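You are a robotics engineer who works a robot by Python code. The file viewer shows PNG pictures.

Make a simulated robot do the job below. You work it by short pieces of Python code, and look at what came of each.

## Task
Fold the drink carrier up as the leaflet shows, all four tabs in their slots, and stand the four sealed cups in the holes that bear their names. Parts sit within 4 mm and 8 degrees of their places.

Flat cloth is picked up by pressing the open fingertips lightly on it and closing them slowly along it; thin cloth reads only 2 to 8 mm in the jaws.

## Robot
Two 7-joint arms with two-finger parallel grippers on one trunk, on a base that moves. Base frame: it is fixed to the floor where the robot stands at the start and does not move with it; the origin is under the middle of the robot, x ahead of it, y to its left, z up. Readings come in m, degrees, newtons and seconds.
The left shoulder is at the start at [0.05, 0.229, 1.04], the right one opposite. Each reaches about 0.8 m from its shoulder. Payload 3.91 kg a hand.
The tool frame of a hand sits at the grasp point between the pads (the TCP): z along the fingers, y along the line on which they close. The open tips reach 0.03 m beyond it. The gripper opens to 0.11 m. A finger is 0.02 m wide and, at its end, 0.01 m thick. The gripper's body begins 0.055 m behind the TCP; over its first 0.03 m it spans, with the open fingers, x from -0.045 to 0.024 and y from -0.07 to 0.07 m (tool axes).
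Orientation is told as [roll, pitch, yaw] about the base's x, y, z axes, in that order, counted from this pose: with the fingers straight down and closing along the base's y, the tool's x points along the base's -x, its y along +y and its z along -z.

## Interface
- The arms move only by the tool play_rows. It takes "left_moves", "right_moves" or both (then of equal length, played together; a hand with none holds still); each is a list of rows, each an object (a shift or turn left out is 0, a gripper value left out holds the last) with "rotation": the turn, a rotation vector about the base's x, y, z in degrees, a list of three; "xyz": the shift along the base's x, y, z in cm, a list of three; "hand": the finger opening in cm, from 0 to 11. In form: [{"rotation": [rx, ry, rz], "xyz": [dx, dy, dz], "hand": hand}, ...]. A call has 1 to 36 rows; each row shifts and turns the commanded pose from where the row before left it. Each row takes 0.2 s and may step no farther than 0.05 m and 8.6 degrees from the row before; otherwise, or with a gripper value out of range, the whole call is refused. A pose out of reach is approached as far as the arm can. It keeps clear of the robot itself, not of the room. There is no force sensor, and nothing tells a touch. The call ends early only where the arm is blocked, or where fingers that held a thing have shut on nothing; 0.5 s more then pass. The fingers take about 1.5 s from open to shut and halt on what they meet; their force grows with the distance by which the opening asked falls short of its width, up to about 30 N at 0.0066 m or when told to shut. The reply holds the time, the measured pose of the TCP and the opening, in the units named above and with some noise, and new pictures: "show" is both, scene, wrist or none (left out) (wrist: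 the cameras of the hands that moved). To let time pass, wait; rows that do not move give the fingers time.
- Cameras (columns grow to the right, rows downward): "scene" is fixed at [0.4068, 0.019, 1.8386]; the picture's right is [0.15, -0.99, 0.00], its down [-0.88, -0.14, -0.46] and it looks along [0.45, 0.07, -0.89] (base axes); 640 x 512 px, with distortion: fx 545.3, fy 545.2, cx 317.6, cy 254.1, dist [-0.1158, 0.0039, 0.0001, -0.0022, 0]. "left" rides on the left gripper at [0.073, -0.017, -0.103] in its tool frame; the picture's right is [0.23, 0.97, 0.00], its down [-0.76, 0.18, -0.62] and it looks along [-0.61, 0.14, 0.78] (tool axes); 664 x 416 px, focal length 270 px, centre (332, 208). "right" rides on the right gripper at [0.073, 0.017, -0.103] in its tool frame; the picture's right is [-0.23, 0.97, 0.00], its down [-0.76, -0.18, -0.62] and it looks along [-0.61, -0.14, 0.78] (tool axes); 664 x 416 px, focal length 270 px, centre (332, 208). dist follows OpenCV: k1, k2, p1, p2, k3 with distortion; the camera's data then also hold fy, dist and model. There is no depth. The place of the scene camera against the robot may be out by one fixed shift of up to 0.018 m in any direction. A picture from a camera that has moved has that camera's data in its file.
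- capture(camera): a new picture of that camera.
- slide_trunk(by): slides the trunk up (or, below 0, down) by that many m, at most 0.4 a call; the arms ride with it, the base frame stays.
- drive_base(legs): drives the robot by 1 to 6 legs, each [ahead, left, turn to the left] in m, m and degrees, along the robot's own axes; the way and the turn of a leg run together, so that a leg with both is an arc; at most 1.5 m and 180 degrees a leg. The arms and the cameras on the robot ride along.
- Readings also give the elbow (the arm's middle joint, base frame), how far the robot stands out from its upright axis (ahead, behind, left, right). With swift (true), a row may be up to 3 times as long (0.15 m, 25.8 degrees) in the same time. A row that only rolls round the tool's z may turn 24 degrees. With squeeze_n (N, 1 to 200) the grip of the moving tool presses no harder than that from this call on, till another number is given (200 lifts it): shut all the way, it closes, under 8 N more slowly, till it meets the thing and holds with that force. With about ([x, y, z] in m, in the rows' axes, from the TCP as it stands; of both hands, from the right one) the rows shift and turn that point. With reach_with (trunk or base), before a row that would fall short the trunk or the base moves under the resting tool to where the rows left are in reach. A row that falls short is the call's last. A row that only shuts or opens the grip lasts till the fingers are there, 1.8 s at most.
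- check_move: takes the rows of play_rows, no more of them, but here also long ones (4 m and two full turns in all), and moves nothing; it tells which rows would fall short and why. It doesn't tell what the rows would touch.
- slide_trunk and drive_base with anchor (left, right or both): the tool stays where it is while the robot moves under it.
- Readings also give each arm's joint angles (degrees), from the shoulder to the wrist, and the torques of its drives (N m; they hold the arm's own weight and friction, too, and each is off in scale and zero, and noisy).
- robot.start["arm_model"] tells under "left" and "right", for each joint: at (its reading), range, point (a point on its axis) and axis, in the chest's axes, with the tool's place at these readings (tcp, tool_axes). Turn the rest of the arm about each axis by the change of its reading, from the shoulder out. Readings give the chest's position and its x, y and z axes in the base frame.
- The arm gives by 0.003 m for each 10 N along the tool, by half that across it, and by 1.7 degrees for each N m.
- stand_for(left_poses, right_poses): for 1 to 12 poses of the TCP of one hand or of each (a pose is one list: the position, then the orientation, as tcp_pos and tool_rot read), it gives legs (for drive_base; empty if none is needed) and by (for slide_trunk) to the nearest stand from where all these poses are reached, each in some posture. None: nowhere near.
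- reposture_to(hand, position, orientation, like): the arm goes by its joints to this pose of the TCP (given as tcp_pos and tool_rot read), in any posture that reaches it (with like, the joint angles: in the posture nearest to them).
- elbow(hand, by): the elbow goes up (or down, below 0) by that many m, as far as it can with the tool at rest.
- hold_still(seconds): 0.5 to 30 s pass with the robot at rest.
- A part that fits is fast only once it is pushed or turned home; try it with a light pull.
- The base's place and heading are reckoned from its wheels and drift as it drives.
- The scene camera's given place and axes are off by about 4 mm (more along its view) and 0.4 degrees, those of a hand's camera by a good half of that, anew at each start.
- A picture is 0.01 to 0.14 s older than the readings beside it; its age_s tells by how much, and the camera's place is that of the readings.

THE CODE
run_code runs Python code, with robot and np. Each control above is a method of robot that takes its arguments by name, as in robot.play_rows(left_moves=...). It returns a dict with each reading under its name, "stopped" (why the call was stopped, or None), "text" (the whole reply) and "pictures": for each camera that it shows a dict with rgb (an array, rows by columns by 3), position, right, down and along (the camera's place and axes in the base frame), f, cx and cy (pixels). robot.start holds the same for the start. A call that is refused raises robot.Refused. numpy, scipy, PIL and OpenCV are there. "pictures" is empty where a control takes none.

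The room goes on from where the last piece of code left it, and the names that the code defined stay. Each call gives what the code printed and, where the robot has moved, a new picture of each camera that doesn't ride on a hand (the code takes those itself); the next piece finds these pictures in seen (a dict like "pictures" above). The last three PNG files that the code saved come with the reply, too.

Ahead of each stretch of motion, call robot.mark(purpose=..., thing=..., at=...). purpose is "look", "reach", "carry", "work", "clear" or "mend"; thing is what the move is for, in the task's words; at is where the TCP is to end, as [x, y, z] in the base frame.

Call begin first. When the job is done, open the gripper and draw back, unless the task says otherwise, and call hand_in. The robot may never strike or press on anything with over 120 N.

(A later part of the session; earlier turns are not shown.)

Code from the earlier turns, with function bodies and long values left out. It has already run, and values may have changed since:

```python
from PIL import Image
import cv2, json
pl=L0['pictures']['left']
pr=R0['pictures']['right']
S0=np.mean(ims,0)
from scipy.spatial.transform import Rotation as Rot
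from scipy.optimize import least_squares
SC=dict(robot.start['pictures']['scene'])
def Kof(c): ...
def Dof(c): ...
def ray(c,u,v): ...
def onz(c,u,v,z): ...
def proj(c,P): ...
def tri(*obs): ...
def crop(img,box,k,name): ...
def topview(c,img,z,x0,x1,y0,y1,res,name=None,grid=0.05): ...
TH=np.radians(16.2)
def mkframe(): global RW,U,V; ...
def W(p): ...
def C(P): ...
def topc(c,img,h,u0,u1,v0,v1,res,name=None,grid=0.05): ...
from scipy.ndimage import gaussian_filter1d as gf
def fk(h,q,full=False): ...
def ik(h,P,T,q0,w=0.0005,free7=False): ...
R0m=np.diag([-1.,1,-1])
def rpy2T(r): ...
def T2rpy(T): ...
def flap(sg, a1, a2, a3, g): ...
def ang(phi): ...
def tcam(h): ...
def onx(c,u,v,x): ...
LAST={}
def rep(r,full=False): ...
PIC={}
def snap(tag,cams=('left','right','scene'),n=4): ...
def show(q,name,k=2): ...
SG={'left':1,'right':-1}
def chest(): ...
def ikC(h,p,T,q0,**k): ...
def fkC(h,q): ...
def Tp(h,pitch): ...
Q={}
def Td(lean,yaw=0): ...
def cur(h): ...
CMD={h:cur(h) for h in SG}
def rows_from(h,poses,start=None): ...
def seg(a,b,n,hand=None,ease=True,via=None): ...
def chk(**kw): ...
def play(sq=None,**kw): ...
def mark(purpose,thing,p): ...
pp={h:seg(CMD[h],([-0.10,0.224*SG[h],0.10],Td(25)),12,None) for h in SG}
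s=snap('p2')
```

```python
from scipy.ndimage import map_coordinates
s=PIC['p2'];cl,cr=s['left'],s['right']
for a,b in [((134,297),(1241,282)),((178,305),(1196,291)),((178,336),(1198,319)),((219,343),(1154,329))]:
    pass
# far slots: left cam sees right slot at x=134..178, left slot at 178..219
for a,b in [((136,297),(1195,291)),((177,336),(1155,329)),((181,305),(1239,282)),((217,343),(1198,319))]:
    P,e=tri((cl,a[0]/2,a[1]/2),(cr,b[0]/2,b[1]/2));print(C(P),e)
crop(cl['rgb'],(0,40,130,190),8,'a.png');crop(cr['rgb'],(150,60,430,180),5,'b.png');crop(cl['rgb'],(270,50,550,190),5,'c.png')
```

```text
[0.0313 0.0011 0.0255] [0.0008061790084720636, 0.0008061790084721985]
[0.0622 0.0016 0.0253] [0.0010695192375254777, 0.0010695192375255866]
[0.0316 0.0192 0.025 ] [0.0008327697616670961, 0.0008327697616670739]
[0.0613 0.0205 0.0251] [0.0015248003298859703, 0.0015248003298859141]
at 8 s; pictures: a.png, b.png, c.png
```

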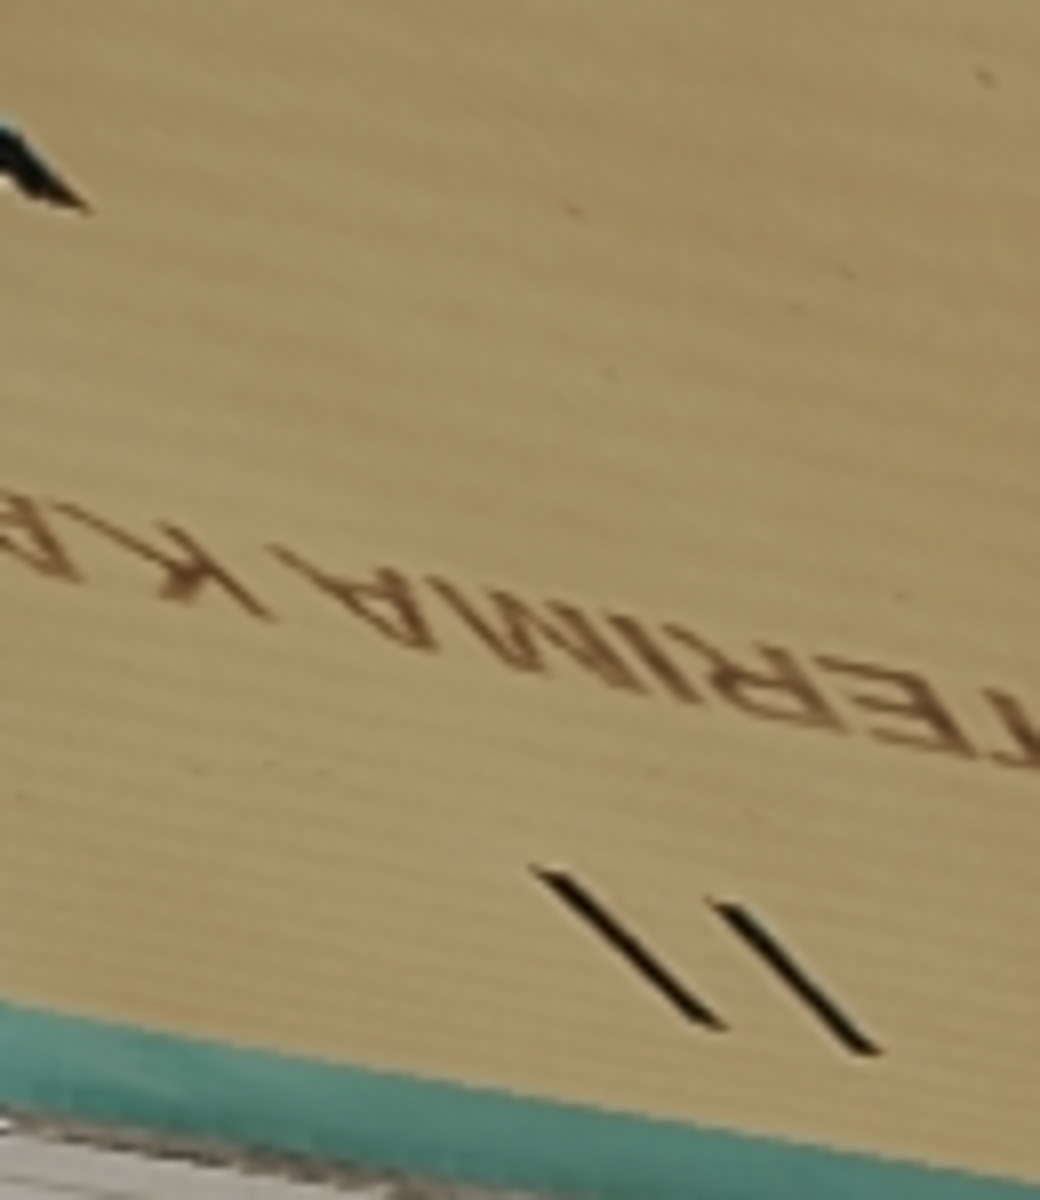

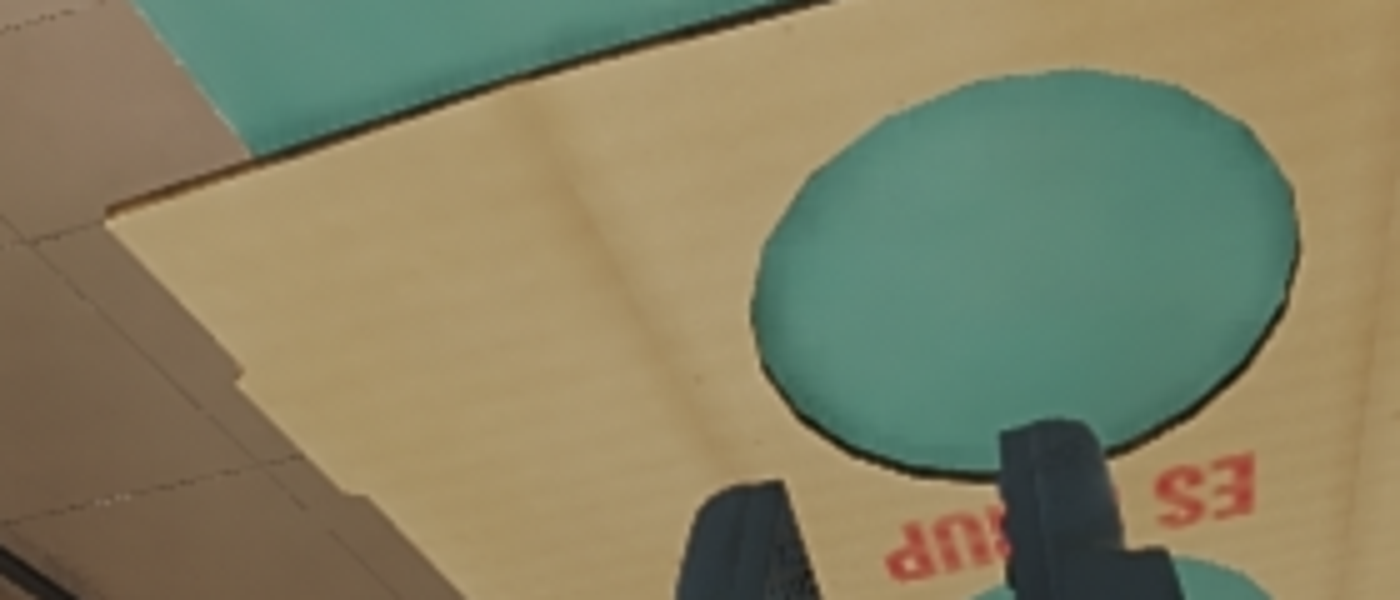

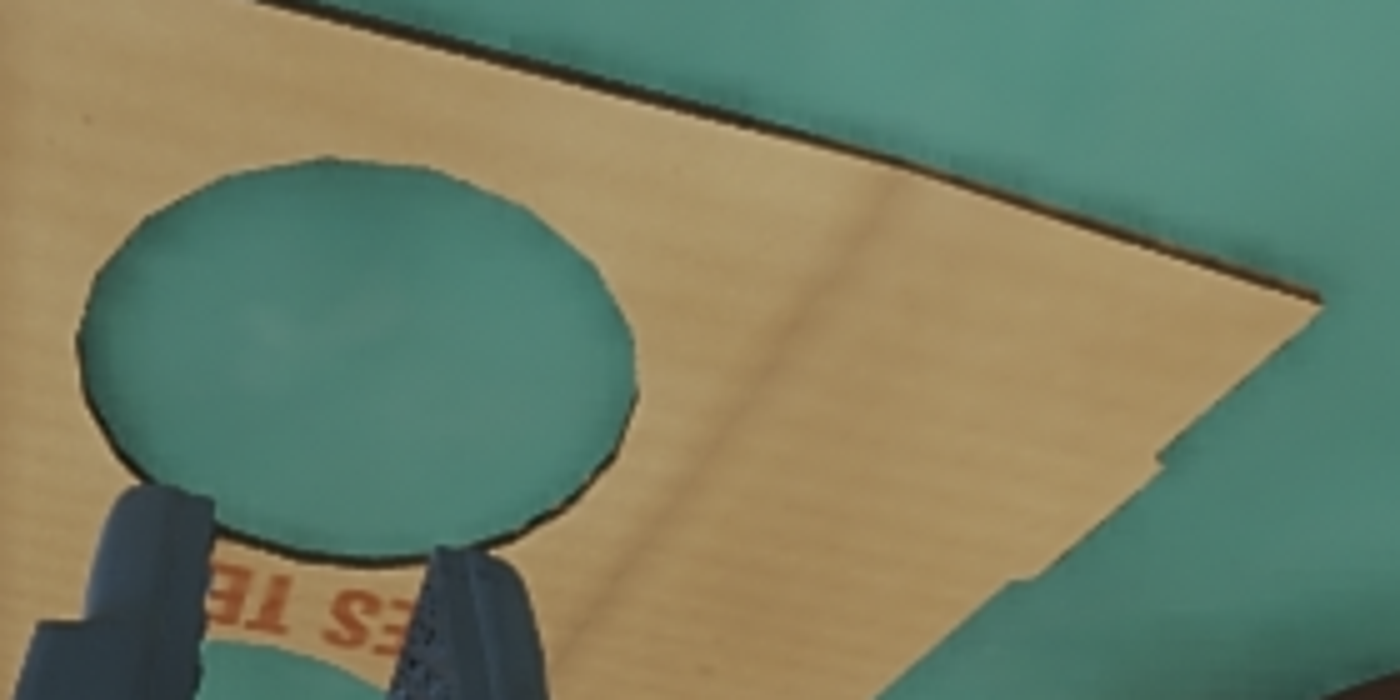

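```python
def corr(c,d):
    # d: 3 shift, 3 rotvec, in camera axes
    M=np.array([c['right'],c['down'],c['along']]).T;u_,_,vt=np.linalg.svd(M);M=u_@vt
    M2=M@Rot.from_rotvec(d[3:6]).as_matrix();o=dict(c)
    o['position']=np.array(c['position'])+M@d[:3];o['right'],o['down'],o['along']=M2.T
    if 'dist' not in c: o['cx']=331.5;o['cy']=207.5
    return o
names=['A1','A2','A3','A4','A5','Wd','We','hu','hv','hr','sv','sw','s0','s1']
G0=np.array([.113,.1725,.2765,.334,.3375,.107,.104,.053,.2245,.0393,.0092,.0024,.045,.077])*0.985
def model(G):
    A1,A2,A3,A4,A5,Wd,We,hu,hv,hr,sv,sw,s0,s1=G;E=[]  # (u,v, nu,nv (toward board), kind)
    ts=np.linspace(0.08,0.92,12)
    for sg in(1,-1):
        for su in(1,-1):
            for t in np.linspace(0.02,0.98,25): E.append((su*Wd,sg*A3*t,-su,0,0))
            for t in ts[::2]: E.append((su*(Wd+(We-Wd)*t),sg*(A3+(A4-A3)*t),-su,0,0))
            for a in np.arange(0,360,9):
                a=np.radians(a);E.append((su*hu+hr*np.cos(a),sg*hv+hr*np.sin(a),np.cos(a),np.sin(a),0))
            for u in (0.005,0.015,0.025,0.035,0.085,0.09,0.095): E.append((su*u,sg*A4,0,-sg,0))
            for u in (0.054,0.058,0.062,0.066): E.append((su*u,sg*A5,0,-sg,0));E.append((su*u,sg*sv,0,1,2))
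            for A in(A1,A2,A3):
                for u in np.arange(0.008,0.1,0.008): E.append((su*u,sg*A,0,1,1))
    return np.array(E)
def place(E,ps,off=0):
    c,s_=np.cos(ps[3]),np.sin(ps[3]);u=E[:,0]+off*E[:,2];v=E[:,1]+off*E[:,3]
    return W(np.c_[ps[0]+c*u-s_*v,ps[1]+s_*u+c*v,np.full(len(E),ps[2])])
def detect(c,img,E,ps,rng):
    uv=proj(c,place(E,ps));Et=E.copy();Et[:,2],Et[:,3]=-E[:,3],E[:,2]
    t=proj(c,place(Et,ps,1e-3))-uv;n=np.c_[-t[:,1],t[:,0]];n/=np.linalg.norm(n,axis=1)[:,None]
    n*=np.sign(((proj(c,place(E,ps,1e-3))-uv)*n).sum(1))[:,None]
    dep=(place(E,ps)-c['position'])@c['along']
    out=[];H,Wi=img.shape[:2];ss=np.arange(-rng-6,rng+6.01,0.1)
    for i in range(len(E)):
        if dep[i]<0.02 or not(6<uv[i,0]<Wi-6 and 6<uv[i,1]<H-6):continue
        xy=uv[i]+ss[:,None]*n[i];pf=[map_coordinates(img[...,k],[xy[:,1],xy[:,0]],order=1,mode='nearest') for k in range(3)]
        m=abs(ss)<=rng
        if E[i,4]==0:
            d=gf(pf[0],5,order=1)*10;j=np.argmax(np.where(m,d,-9));ok=d[j]>14;jj=j+25
        else:
            d=gf(pf[0],50)-gf(pf[0],12 if E[i,4]==1 else 8);j=np.argmax(np.where(m,d,-99));ok=(2.5<d[j]<14) if E[i,4]==1 else d[j]>14;jj=j+40
        if ok and abs(ss[j])<rng-0.15 and pf[0][jj]>pf[1][jj]>pf[2][jj]+20 and pf[0][jj]>120: out.append((i,*xy[j],*n[i]))
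    return np.array(out)
views=[('left',PIC['p2']['left']),('right',PIC['p2']['right']),('scene',dict(SC,rgb=S0)),('right',PIC['p1']['right'])]
x=np.r_[-0.013,0.0105,0.025,0,G0,np.zeros(18)]
Ms=np.array([SC['right'],SC['down'],SC['along']]);
x[30:33]=Ms@(W([-0.013,0.0105,0.025])-(SC['position']+(W([0.001,-0.001,0])-SC['position'])*0.985))
ci={'left':slice(18,24),'right':slice(24,30),'scene':slice(30,36)}
sig=np.r_[[.002]*3,[.004]*3,[.002]*3,[.004]*3,[.015]*3,[.01]*3]
for rng in(9,6,4,2.5,2):
    obs=[detect(corr(c,x[ci[k]]),c['rgb'],model(x[4:18]),x[:4],rng if k!='scene' else min(rng,3)) for k,c in views]
    def res(x,sep=False):
        P=place(model(x[4:18]),x[:4]);o=[]
        for (k,c),ob in zip(views,obs):
            if len(ob): o.append(((proj(corr(c,x[ci[k]]),P[ob[:,0].astype(int)])-ob[:,1:3])*ob[:,3:5]).sum(1)/(0.5 if len(ob)>60 else 2))
        if sep:return o
        return np.r_[np.concatenate(o),x[18:]/sig,(x[4:18]-G0)/0.02]
    rr=least_squares(res,x,loss='soft_l1',x_scale=0.001);x=rr.x
    print([(len(o),np.median(abs(o)).round(2)) for o in res(x,True)],x[:4])
sd=np.sqrt(np.diag(np.linalg.inv(rr.jac.T@rr.jac)))
print(dict(zip(names,x[4:18].round(4))));print(x[18:].reshape(3,6));print(sd)
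XB=x.copy();CAL={k:x[ci[k]].copy() for k in ci};G=x[4:18].copy();PS=x[:4].copy()
def overlay(c,pts,name,k=2,box=None,lines=()):
    img=np.clip(c['rgb'],0,255).astype(np.uint8);box=box or(0,0,img.shape[1],img.shape[0])
    o=cv2.resize(img[box[1]:box[3],box[0]:box[2]],None,fx=k,fy=k,interpolation=cv2.INTER_CUBIC)
    def px(P):
        P=np.atleast_2d(P);P=P[(P-c['position'])@c['along']>0.01]
        return ((proj(c,P)+0.5-box[:2])*k-0.5) if len(P) else []
    if len(pts):
        for p in px(pts):
            if abs(p).max()<1e4: cv2.circle(o,(int(round(p[0])),int(round(p[1]))),1,(255,0,255),-1)
    for l in lines:
        q=px(l)
        if len(q)>1: cv2.polylines(o,[np.round(np.clip(q,-1e4,1e4)*16).astype(np.int32)],False,(255,0,255),1,cv2.LINE_AA,4)
    Image.fromarray(o).save(name)
overlay(corr(cl,CAL['left']),place(model(G),PS),'a.png');overlay(corr(cr,CAL['right']),place(model(G),PS),'b.png')
```

```text
[(181, np.float64(0.43)), (188, np.float64(0.44)), (440, np.float64(0.24)), (65, np.float64(0.39))] [-0.008   0.0129  0.0249  0.0116]
[(178, np.float64(0.37)), (194, np.float64(0.41)), (440, np.float64(0.22)), (57, np.float64(0.13))] [-0.0103  0.0121  0.0243  0.0064]
[(178, np.float64(0.38)), (197, np.float64(0.41)), (439, np.float64(0.2)), (53, np.float64(0.08))] [-0.0103  0.012   0.0242  0.0063]
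[(178, np.float64(0.37)), (196, np.float64(0.41)), (445, np.float64(0.21)), (50, np.float64(0.08))] [-0.0108  0.0119  0.0241  0.0054]
[(179, np.float64(0.39)), (197, np.float64(0.4)), (447, np.float64(0.21)), (52, np.float64(0.08))] [-0.0107  0.0119  0.0241  0.0054]
{'A1': np.float64(0.1112), 'A2': np.float64(0.1694), 'A3': np.float64(0.2714), 'A4': np.float64(0.3281), 'A5': np.float64(0.3312), 'Wd': np.float64(0.1056), 'We': np.float64(0.1025), 'hu': np.float64(0.0522), 'hv': np.float64(0.2204), 'hr': np.float64(0.0389), 'sv': np.float64(0.009), 'sw': np.float64(0.0024), 's0': np.float64(0.0443), 's1': np.float64(0.0758)}
[[ 0.0001 -0.0009  0.0037 -0.0006  0.0005  0.0018]
 [-0.0003  0.0018 -0.0011 -0.0015 -0.0008 -0.0046]
 [-0.0112  0.009  -0.005   0.0051  0.0025 -0.0055]]
[0.0014 0.0015 0.0019 0.0024 0.0003 0.0005 0.0008 0.001  0.001  0.0003 0.0004 0.0002 0.0007 0.0001 0.0002 0.02   0.02   0.02   0.0016 0.0017 0.0012
 0.0012 0.0023 0.0012 0.0016 0.0018 0.0016 0.0013 0.0021 0.0013 0.0027 0.0035 0.0028 0.003  0.0022 0.0022]
at 8 s; pictures: a.png, b.png
```

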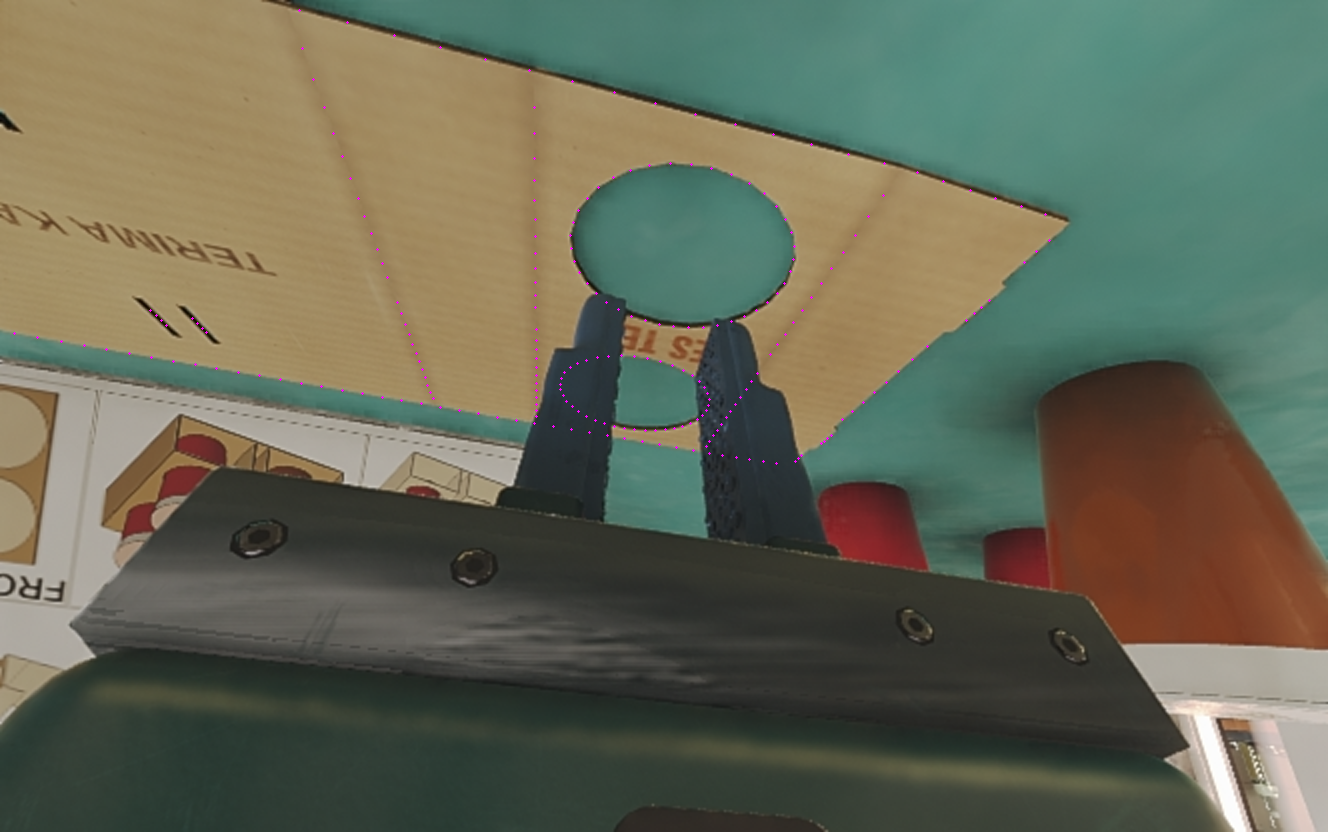

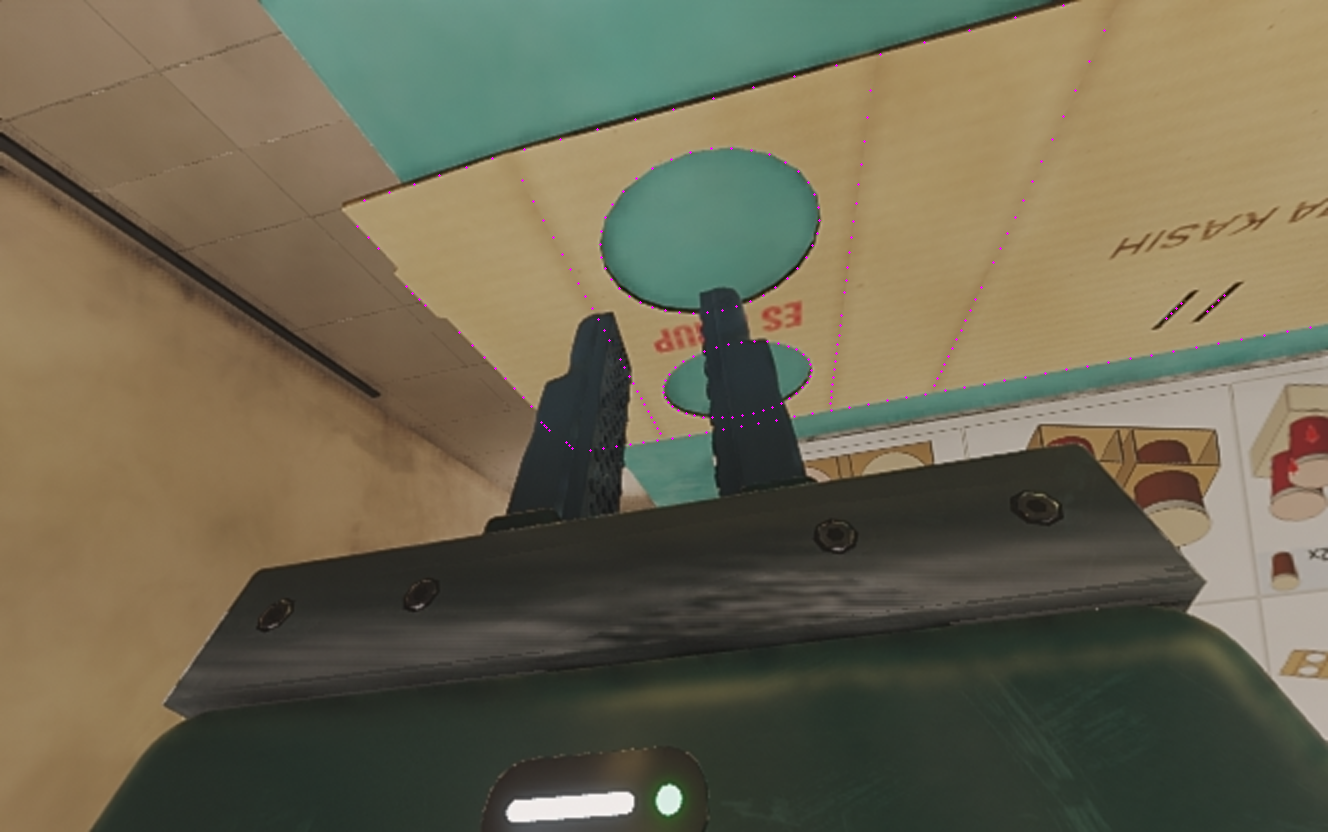

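```python
cw={h:(W(CMD[h][0]),RW@CMD[h][1]) for h in SG}
O=W([PS[0],PS[1],PS[2]-0.003]);TH+=PS[3];mkframe();print(O,np.degrees(TH))
CMD={h:(C(cw[h][0]),RW.T@cw[h][1]) for h in SG}
PS=np.array([0,0,0.003,0])
SCc=corr(SC,CAL['scene'])
raw,xs,ys=topc(SCc,S0,0,-0.25,0.45,-0.4,0.85,0.0008,'c.png')
def mosaic(items,name,k):
    ims=[cv2.resize(np.clip(i[b[1]:b[3],b[0]:b[2]]*g,0,255).astype(np.uint8),None,fx=k,fy=k,interpolation=cv2.INTER_CUBIC) for i,b,g in items]
    Image.fromarray(np.hstack(ims)).save(name)
mosaic([(pl['rgb'],(195,120,235,180),1.),(cl['rgb'],(285,130,385,190),1.5),(pl['rgb'],(412,165,452,225),1.)],'a.png',10)
mosaic([(pr['rgb'],(212,160,252,220),1.),(cr['rgb'],(280,130,380,190),1.5),(pr['rgb'],(427,115,467,175),1.)],'b.png',10)
c=corr(PIC['p1']['right'],CAL['right'])
for px in [(445,502),(900,400),(1320,345)]: print(C(onz(c,px[0]/2,px[1]/2,O[2])))
```

```text
[ 0.8884 -0.0796  0.7811] 16.510183012196784
[-0.1792 -0.288   0.    ]
[-0.197   0.0347  0.    ]
[-0.1804  0.2694  0.    ]
at 8 s; pictures: c.png, a.png, b.png
```

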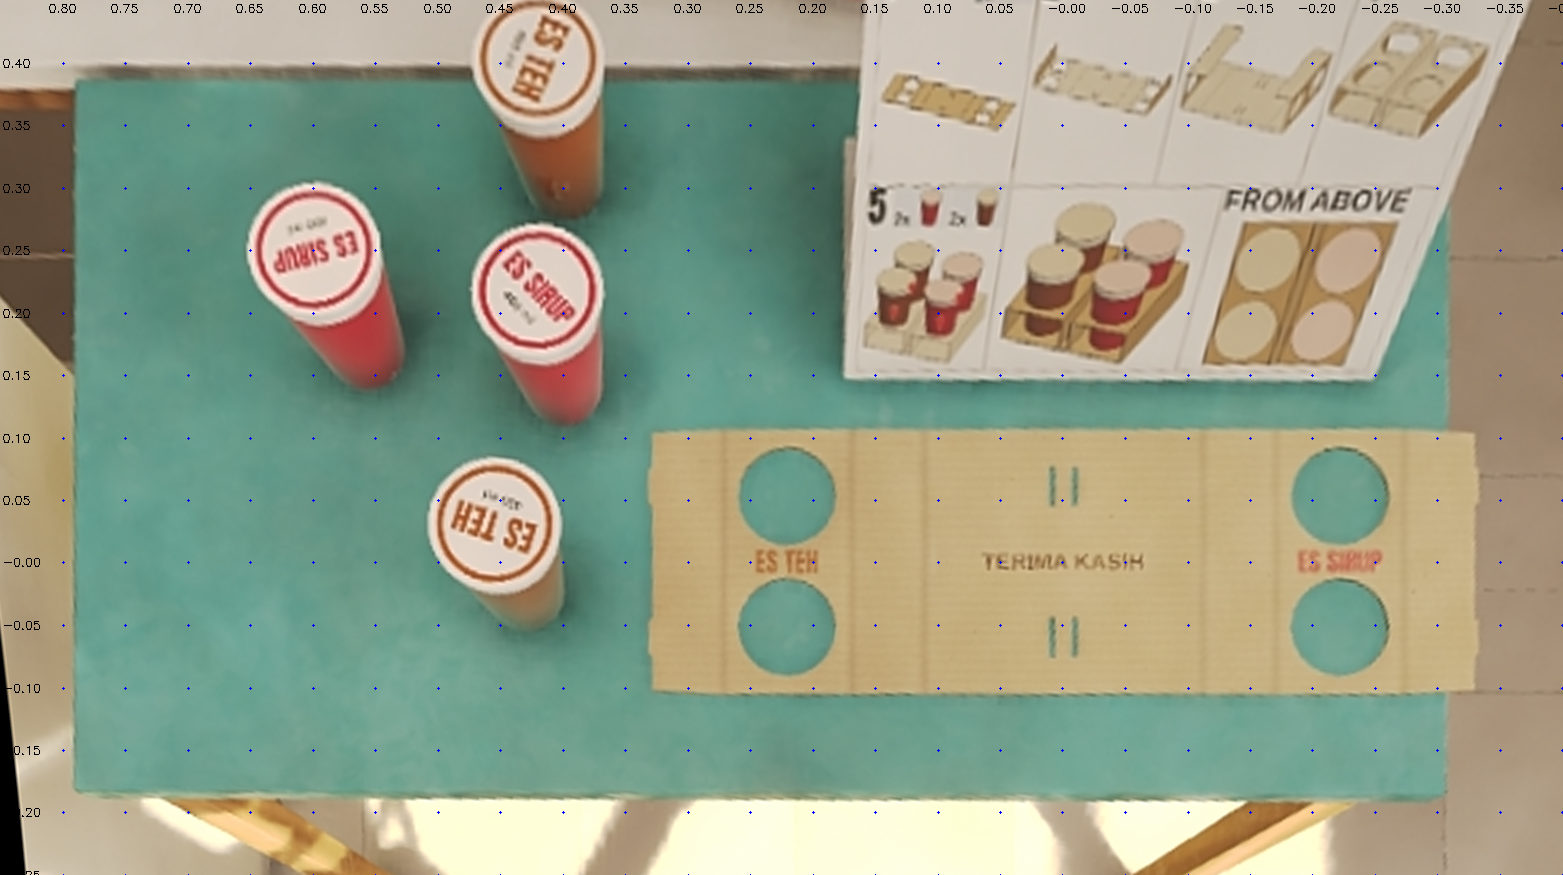

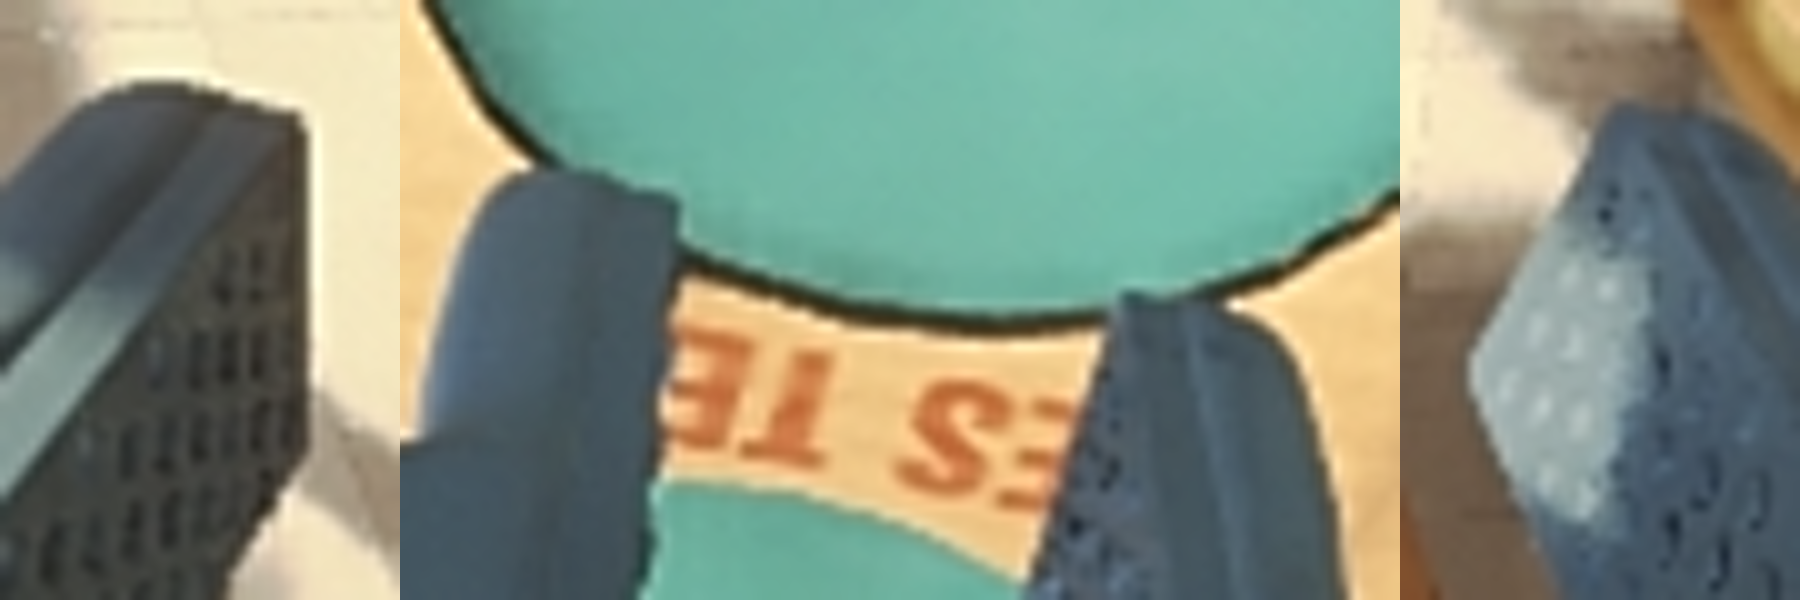

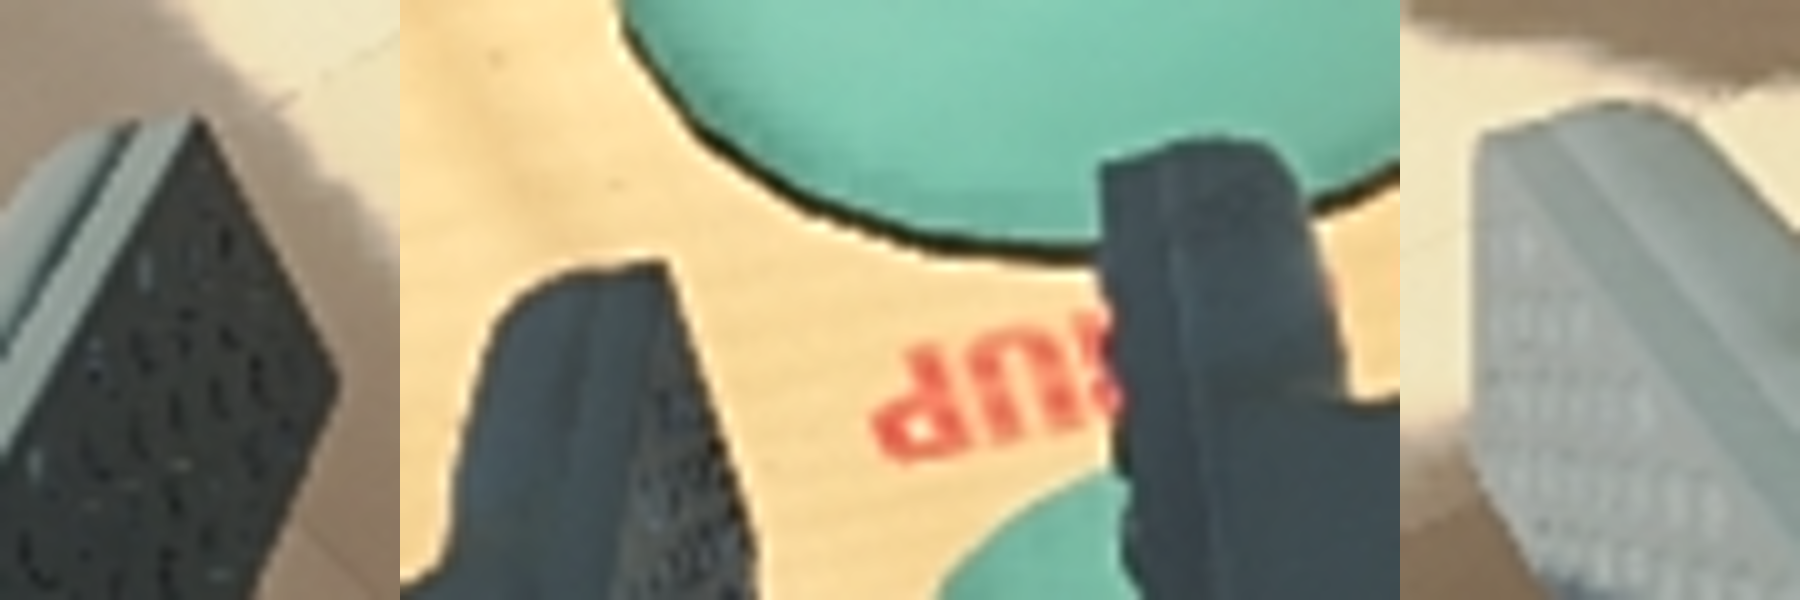

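```python
TC={'left':dict(position=np.array([0.073,-0.017,-0.1035]),right=np.array([0.229,0.9734,0]),down=np.array([-0.7612,0.179,-0.6232]),along=np.array([-0.6066,0.1427,0.782]),f=270.2,cx=331.5,cy=207.5)}
TC['right']=dict(position=np.array([0.073,0.017,-0.1035]),right=np.array([-0.229,0.9734,0]),down=np.array([-0.7612,-0.179,-0.6232]),along=np.array([-0.6066,-0.1427,0.782]),f=270.2,cx=331.5,cy=207.5)
FP={'left':[(1,-.055,225,131),(-1,-.055,225.5,165.5),(1,.055,432.7,174.8),(-1,.055,418,202),(1,-.011,312.8,149.5),(1,.011,356.3,158.7)],
'right':[(1,-.0549,231.5,171),(-1,-.0549,245.7,197.7),(1,.0549,434.1,128.1),(-1,.0549,433.7,161.5),(1,-.011,306.3,155.5),(1,.011,349.3,146)]}
for h in SG:
    ps=np.array([robot.capture(camera=h)['pictures'][h]['position'] for i in range(6)]);print(h,C(ps.mean(0)),ps.std(0),cur(h)[0]+cur(h)[1]@TC[h]['position'],CMD[h][0]+CMD[h][1]@TC[h]['position'])
x=np.r_[PS,XB[4:],0.009,0.025]
def fres(x):
    o=[]
    for h in SG:
        a=np.array(FP[h]);o.append((proj(corr(TC[h],x[ci[h]]),np.c_[a[:,0]*x[36],a[:,1],np.full(6,x[37])])-a[:,2:]).ravel()/0.5)
    return np.concatenate(o)
rr=least_squares(lambda x:np.r_[res(x[:36]),fres(x)],x,loss='soft_l1',x_scale=0.001);x=rr.x
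print(x[:4],x[4:18],x[18:36].reshape(3,6),x[36:],fres(x).round(1),np.sqrt(np.diag(np.linalg.inv(rr.jac.T@rr.jac))),sep='\n')
```

```text
left [-0.1972  0.1974  0.1417] [0. 0. 0.] [-0.1958  0.1987  0.1418] [-0.1981  0.1962  0.1419]
right [-0.1997 -0.2172  0.1411] [0. 0. 0.] [-0.1998 -0.2176  0.1424] [-0.2003 -0.2178  0.1419]
[-0.0012  0.0004  0.0026  0.0008]
[0.111  0.169  0.2708 0.3274 0.3304 0.1053 0.1023 0.0521 0.2198 0.0388 0.009  0.0024 0.0443 0.0758]
[[ 0.0001 -0.0018  0.0031 -0.0003  0.0016  0.0016]
 [ 0.0005  0.0008 -0.0014 -0.0011 -0.0011 -0.0049]
 [-0.0108  0.0102 -0.0025  0.0047  0.0023 -0.0062]]
[0.0096 0.0256]
[-1.3 -0.4 -1.4 -1.2  1.3  0.6  0.6  1.   1.9  0.5 -1.7 -0.3  0.7 -0.6  1.1 -0.1 -0.5  0.2 -0.  -0.1  2.  -1.4 -3.3  0.7]
[0.0007 0.0002 0.0013 0.0007 0.0001 0.0001 0.0002 0.0003 0.0003 0.0002 0.0003 0.0001 0.0002 0.0001 0.0002 0.02   0.02   0.02   0.0003 0.001  0.0011
 0.0012 0.0011 0.0006 0.0002 0.001  0.0012 0.0012 0.0008 0.0006 0.0022 0.0033 0.0017 0.003  0.0019 0.0008 0.0001 0.0015]
at 8 s; pictures: none, as the robot has not moved
```

```python
XB=x.copy();CAL={k:x[ci[k]].copy() for k in ci};G=x[4:18].copy();PS=x[:4].copy();SCc=corr(SC,CAL['scene'])
def camtcp(h,c):
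    M=np.array([c['right'],c['down'],c['along']]).T;Mt=np.array([TC[h]['right'],TC[h]['down'],TC[h]['along']]).T
    T=Rot.from_matrix(M@Mt.T).as_matrix();return C(c['position']-T@TC[h]['position']),RW.T@T
def look(tag,box=(200,200,640,500)):
    s=snap(tag);s['cmd']=dict(CMD)
    for h in SG:
        p,T=camtcp(h,s[h]);print(h,'camtcp',p,'err',((p-CMD[h][0])*1000).round(1),Rot.from_matrix(T@CMD[h][1].T).as_rotvec(degrees=True).round(2))
    for k in ci: s[k+'c']=corr(s[k] if k!='scene' else dict(SC,rgb=s[k]['rgb']),CAL[k])
    show(s['left'],'a.png');show(s['right'],'b.png');crop(s['scene']['rgb'],box,3,'c.png');return s
pp={h:seg(CMD[h],([-0.074,0.22*SG[h]-(0.001 if h=='left' else 0),0.0285],Td(25)),6) for h in SG}
mark('reach','drink carrier',[-0.074,-0.22,0.0285])
r=play(**pp);s=look('p3')
overlay(s['leftc'],place(model(G),PS),'a.png');overlay(s['rightc'],place(model(G),PS),'b.png')
```

```text
t 9.9 stopped None
left C [-0.0739  0.219   0.0303] [0.1, -24.8, 16.5] open 0.0219 q [93.0, 27.0, -89.0, 53.0, -100.7, 71.4, -151.7] tq [13.63, -0.4, 3.73, -0.28, -0.06, -0.49, -0.01]
right C [-0.0767 -0.2212  0.0301] [0.0, -25.2, 16.5] open 0.0221 q [93.2, 22.2, -89.6, 50.7, -100.7, 70.9, -150.7] tq [14.1, 0.25, 4.17, -0.7, -0.2, -0.48, -0.08]
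base [0.155, -0.3069, 15.4] [0.1532, -0.3076, 0.9501]
left err mm [0.1 0.  1.8] deg [0.1 0.2 0. ]
right err mm [-2.7 -1.2  1.6] deg [-0.  -0.2 -0. ]
left camtcp [-0.0737  0.2187  0.0294] err [ 0.3 -0.3  0.9] [ 0.08  0.23 -0.32]
right camtcp [-0.0744 -0.2197  0.0293] err [-0.4  0.3  0.8] [-0.05 -0.15  0.12]
at 10 s; pictures: scene, c.png, a.png, b.png
```

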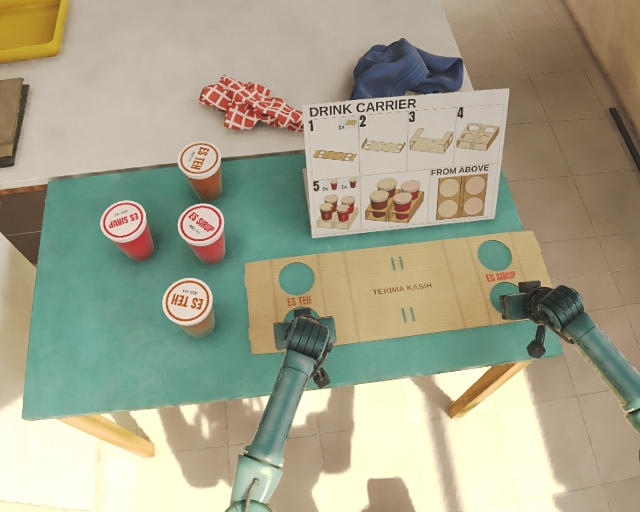

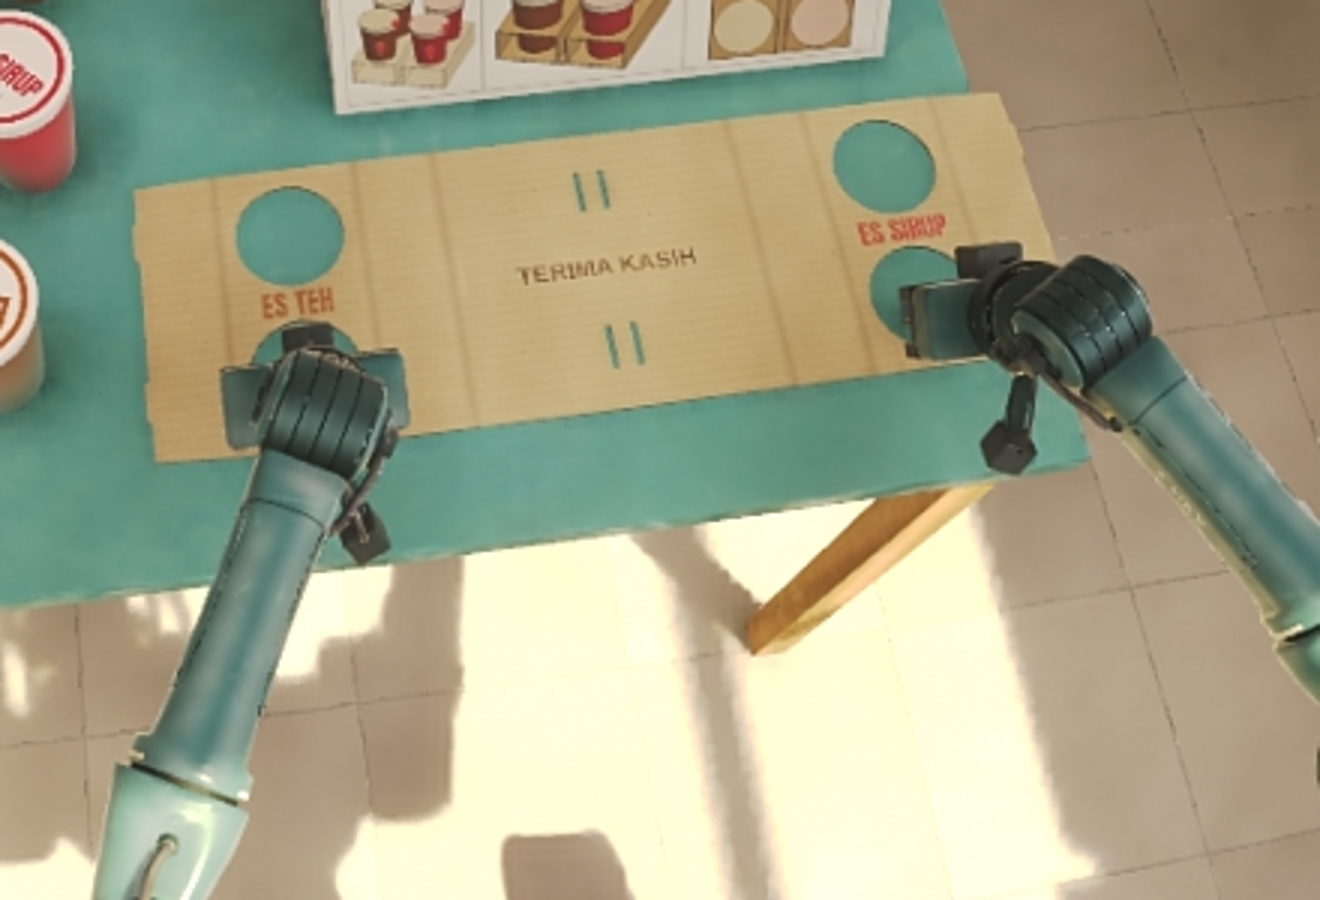

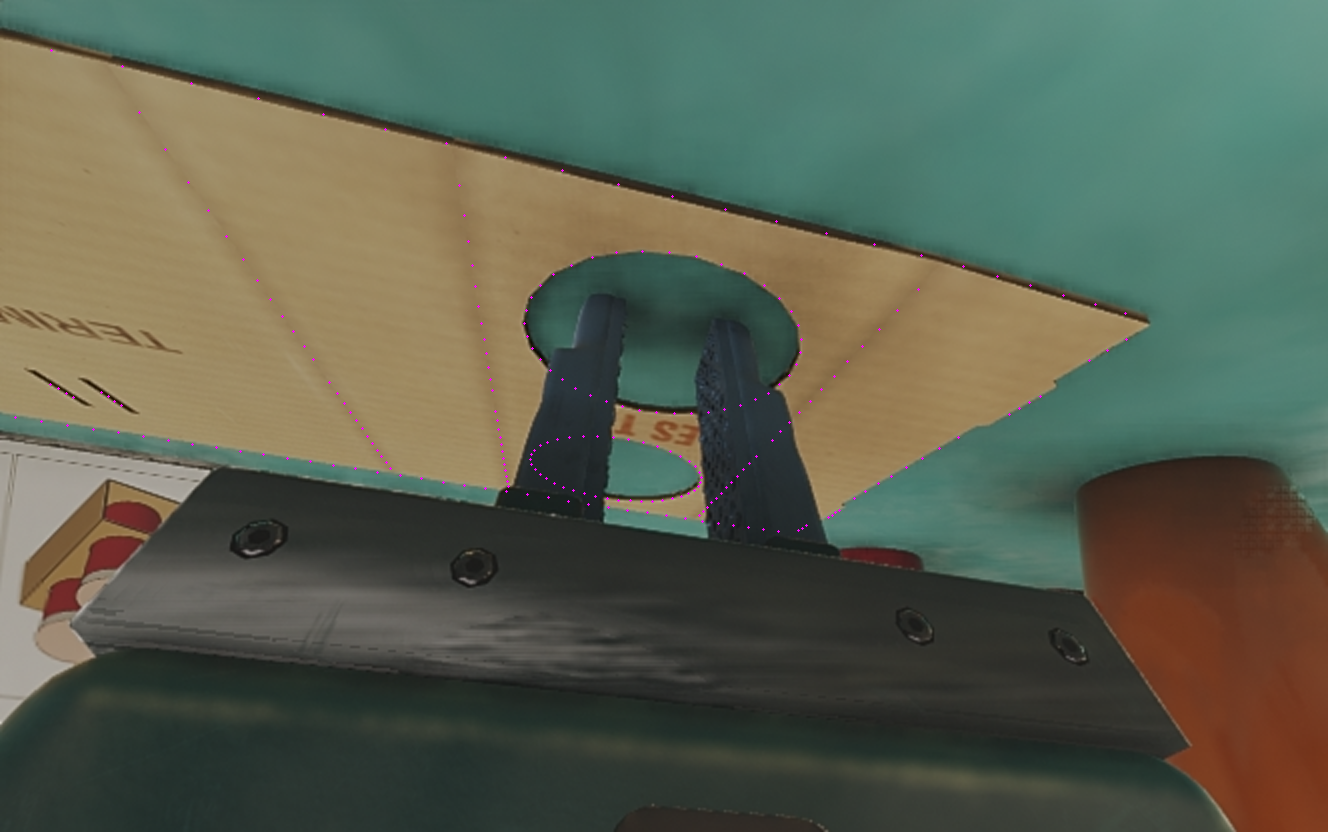

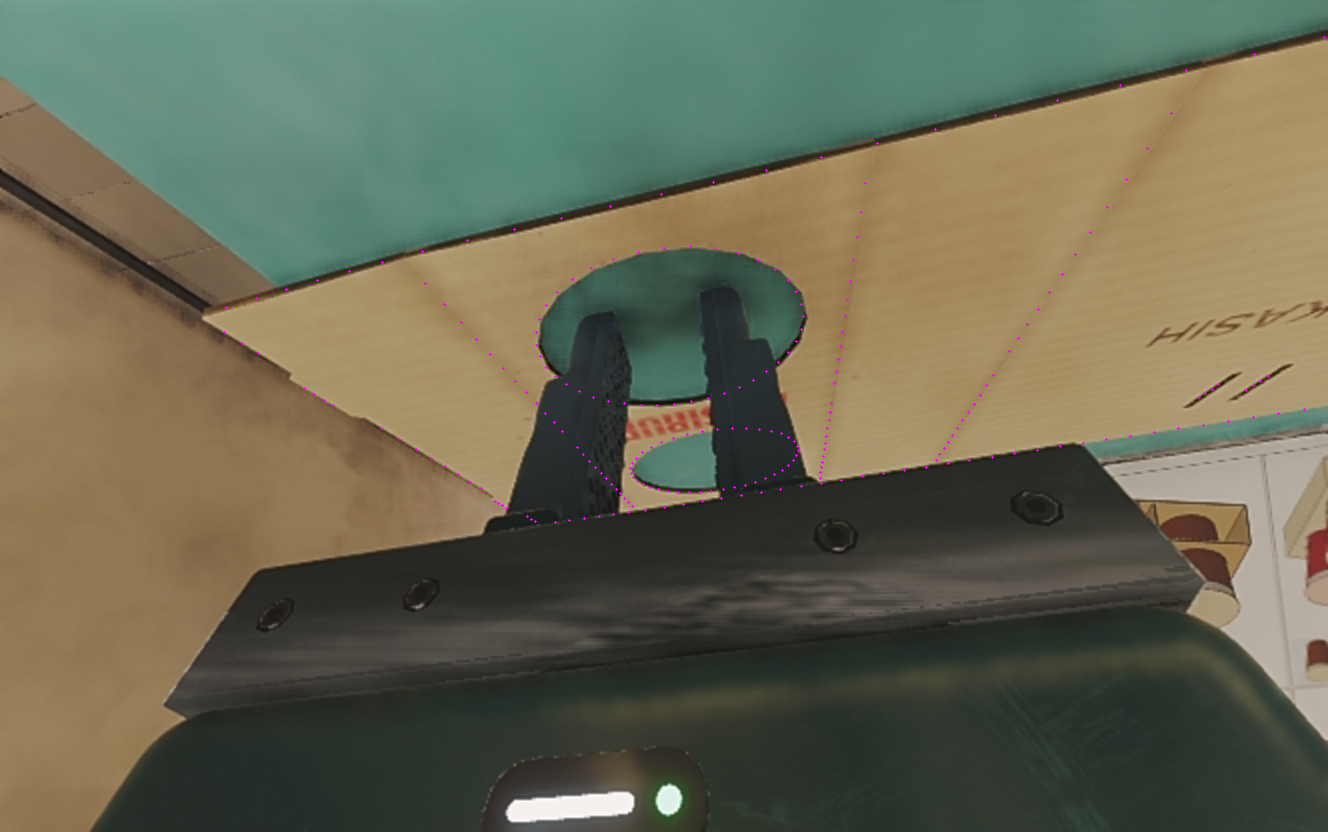

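```python
views=views[:4]+[('left',PIC['p3']['left']),('right',PIC['p3']['right'])]
x=XB.copy()
for rng in(3,2):
    obs=[detect(corr(c,x[ci[k]]),c['rgb']*(1.15 if i>3 else 1),model(x[4:18]),x[:4],rng) for i,(k,c) in enumerate(views)]
    rr=least_squares(lambda x:np.r_[res(x[:36]),fres(x)],x,loss='soft_l1',x_scale=0.001);x=rr.x
print([(len(o),np.median(abs(o)).round(2)) for o in res(x[:36],True)])
print(x[:4],x[4:18],x[18:36].reshape(3,6),x[36:],fres(x).round(1),sep='\n')
XB=x.copy();CAL={k:x[ci[k]].copy() for k in ci};G=x[4:18].copy();PS=x[:4].copy();SCc=corr(SC,CAL['scene'])
tipz=0.0293-(x[37]*np.cos(np.radians(25))+x[36]*np.sin(np.radians(25)));print('tip below sheet top',PS[2]-tipz)
if -0.001<PS[2]-tipz<0.004:
    z=0.0272;pp={}
    for h in SG:
        a=([-0.080,CMD[h][0][1],z],Td(25),None)
        pp[h]=[([-0.076,CMD[h][0][1],z],Td(25),None),a]+seg(a,([-0.1975,CMD[h][0][1],z],Td(25)),12)
    mark('work','drink carrier',[-0.1975,-0.22,z])
    r=play(**pp);s=look('p4')
```

```text
[(179, np.float64(0.62)), (196, np.float64(0.45)), (447, np.float64(0.21)), (53, np.float64(0.44)), (177, np.float64(0.6)), (175, np.float64(0.75))]
[-0.0008  0.0004  0.0027  0.0005]
[0.111  0.1689 0.2706 0.3271 0.3301 0.1055 0.1023 0.0522 0.2197 0.0387 0.009  0.0024 0.0443 0.0758]
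[[ 0.0004 -0.002   0.0033 -0.0021  0.0008 -0.0002]
 [ 0.0003 -0.0001 -0.001  -0.0051 -0.0003 -0.0043]
 [-0.0092  0.0146 -0.0025  0.0089  0.001  -0.0056]]
[0.0096 0.0258]
[-1.9 -1.4 -2.  -2.7  0.7  0.2  0.2  0.3  1.3 -0.2 -2.4 -0.8  0.8  0.1  1.1  0.1  0.4  0.8  0.7  0.   2.4 -0.7 -2.7  1.3]
tip below sheet top 0.0007876596892732748
t 13.1 stopped None
left C [-0.1965  0.2201  0.0264] [-0.1, -25.3, 16.4] open 0.0218 q [95.6, 47.9, -92.1, 95.7, -105.2, 75.2, -129.1] tq [11.6, -1.4, 5.18, -0.4, 0.08, -0.02, -0.08]
right C [-0.1985 -0.2212  0.0263] [0.0, -25.2, 16.4] open 0.0221 q [96.1, 42.8, -93.0, 94.3, -105.3, 75.1, -127.0] tq [12.41, -0.64, 6.01, -0.85, -0.06, -0.13, -0.09]
base [0.1549, -0.3069, 15.4] [0.1539, -0.3056, 0.9494]
left err mm [ 1.   1.1 -0.8] deg [-0.1 -0.3 -0.2]
right err mm [-1.  -1.2 -0.9] deg [-0.  -0.2 -0.1]
left camtcp [-0.1979  0.2187  0.0267] err [-0.4 -0.3 -0.5] [-0.07 -0.01 -0.21]
right camtcp [-0.1987 -0.2205  0.0253] err [-1.2 -0.5 -1.9] [-0.08 -0.1   0.08]
at 13 s; pictures: scene, a.png, b.png, c.png
```

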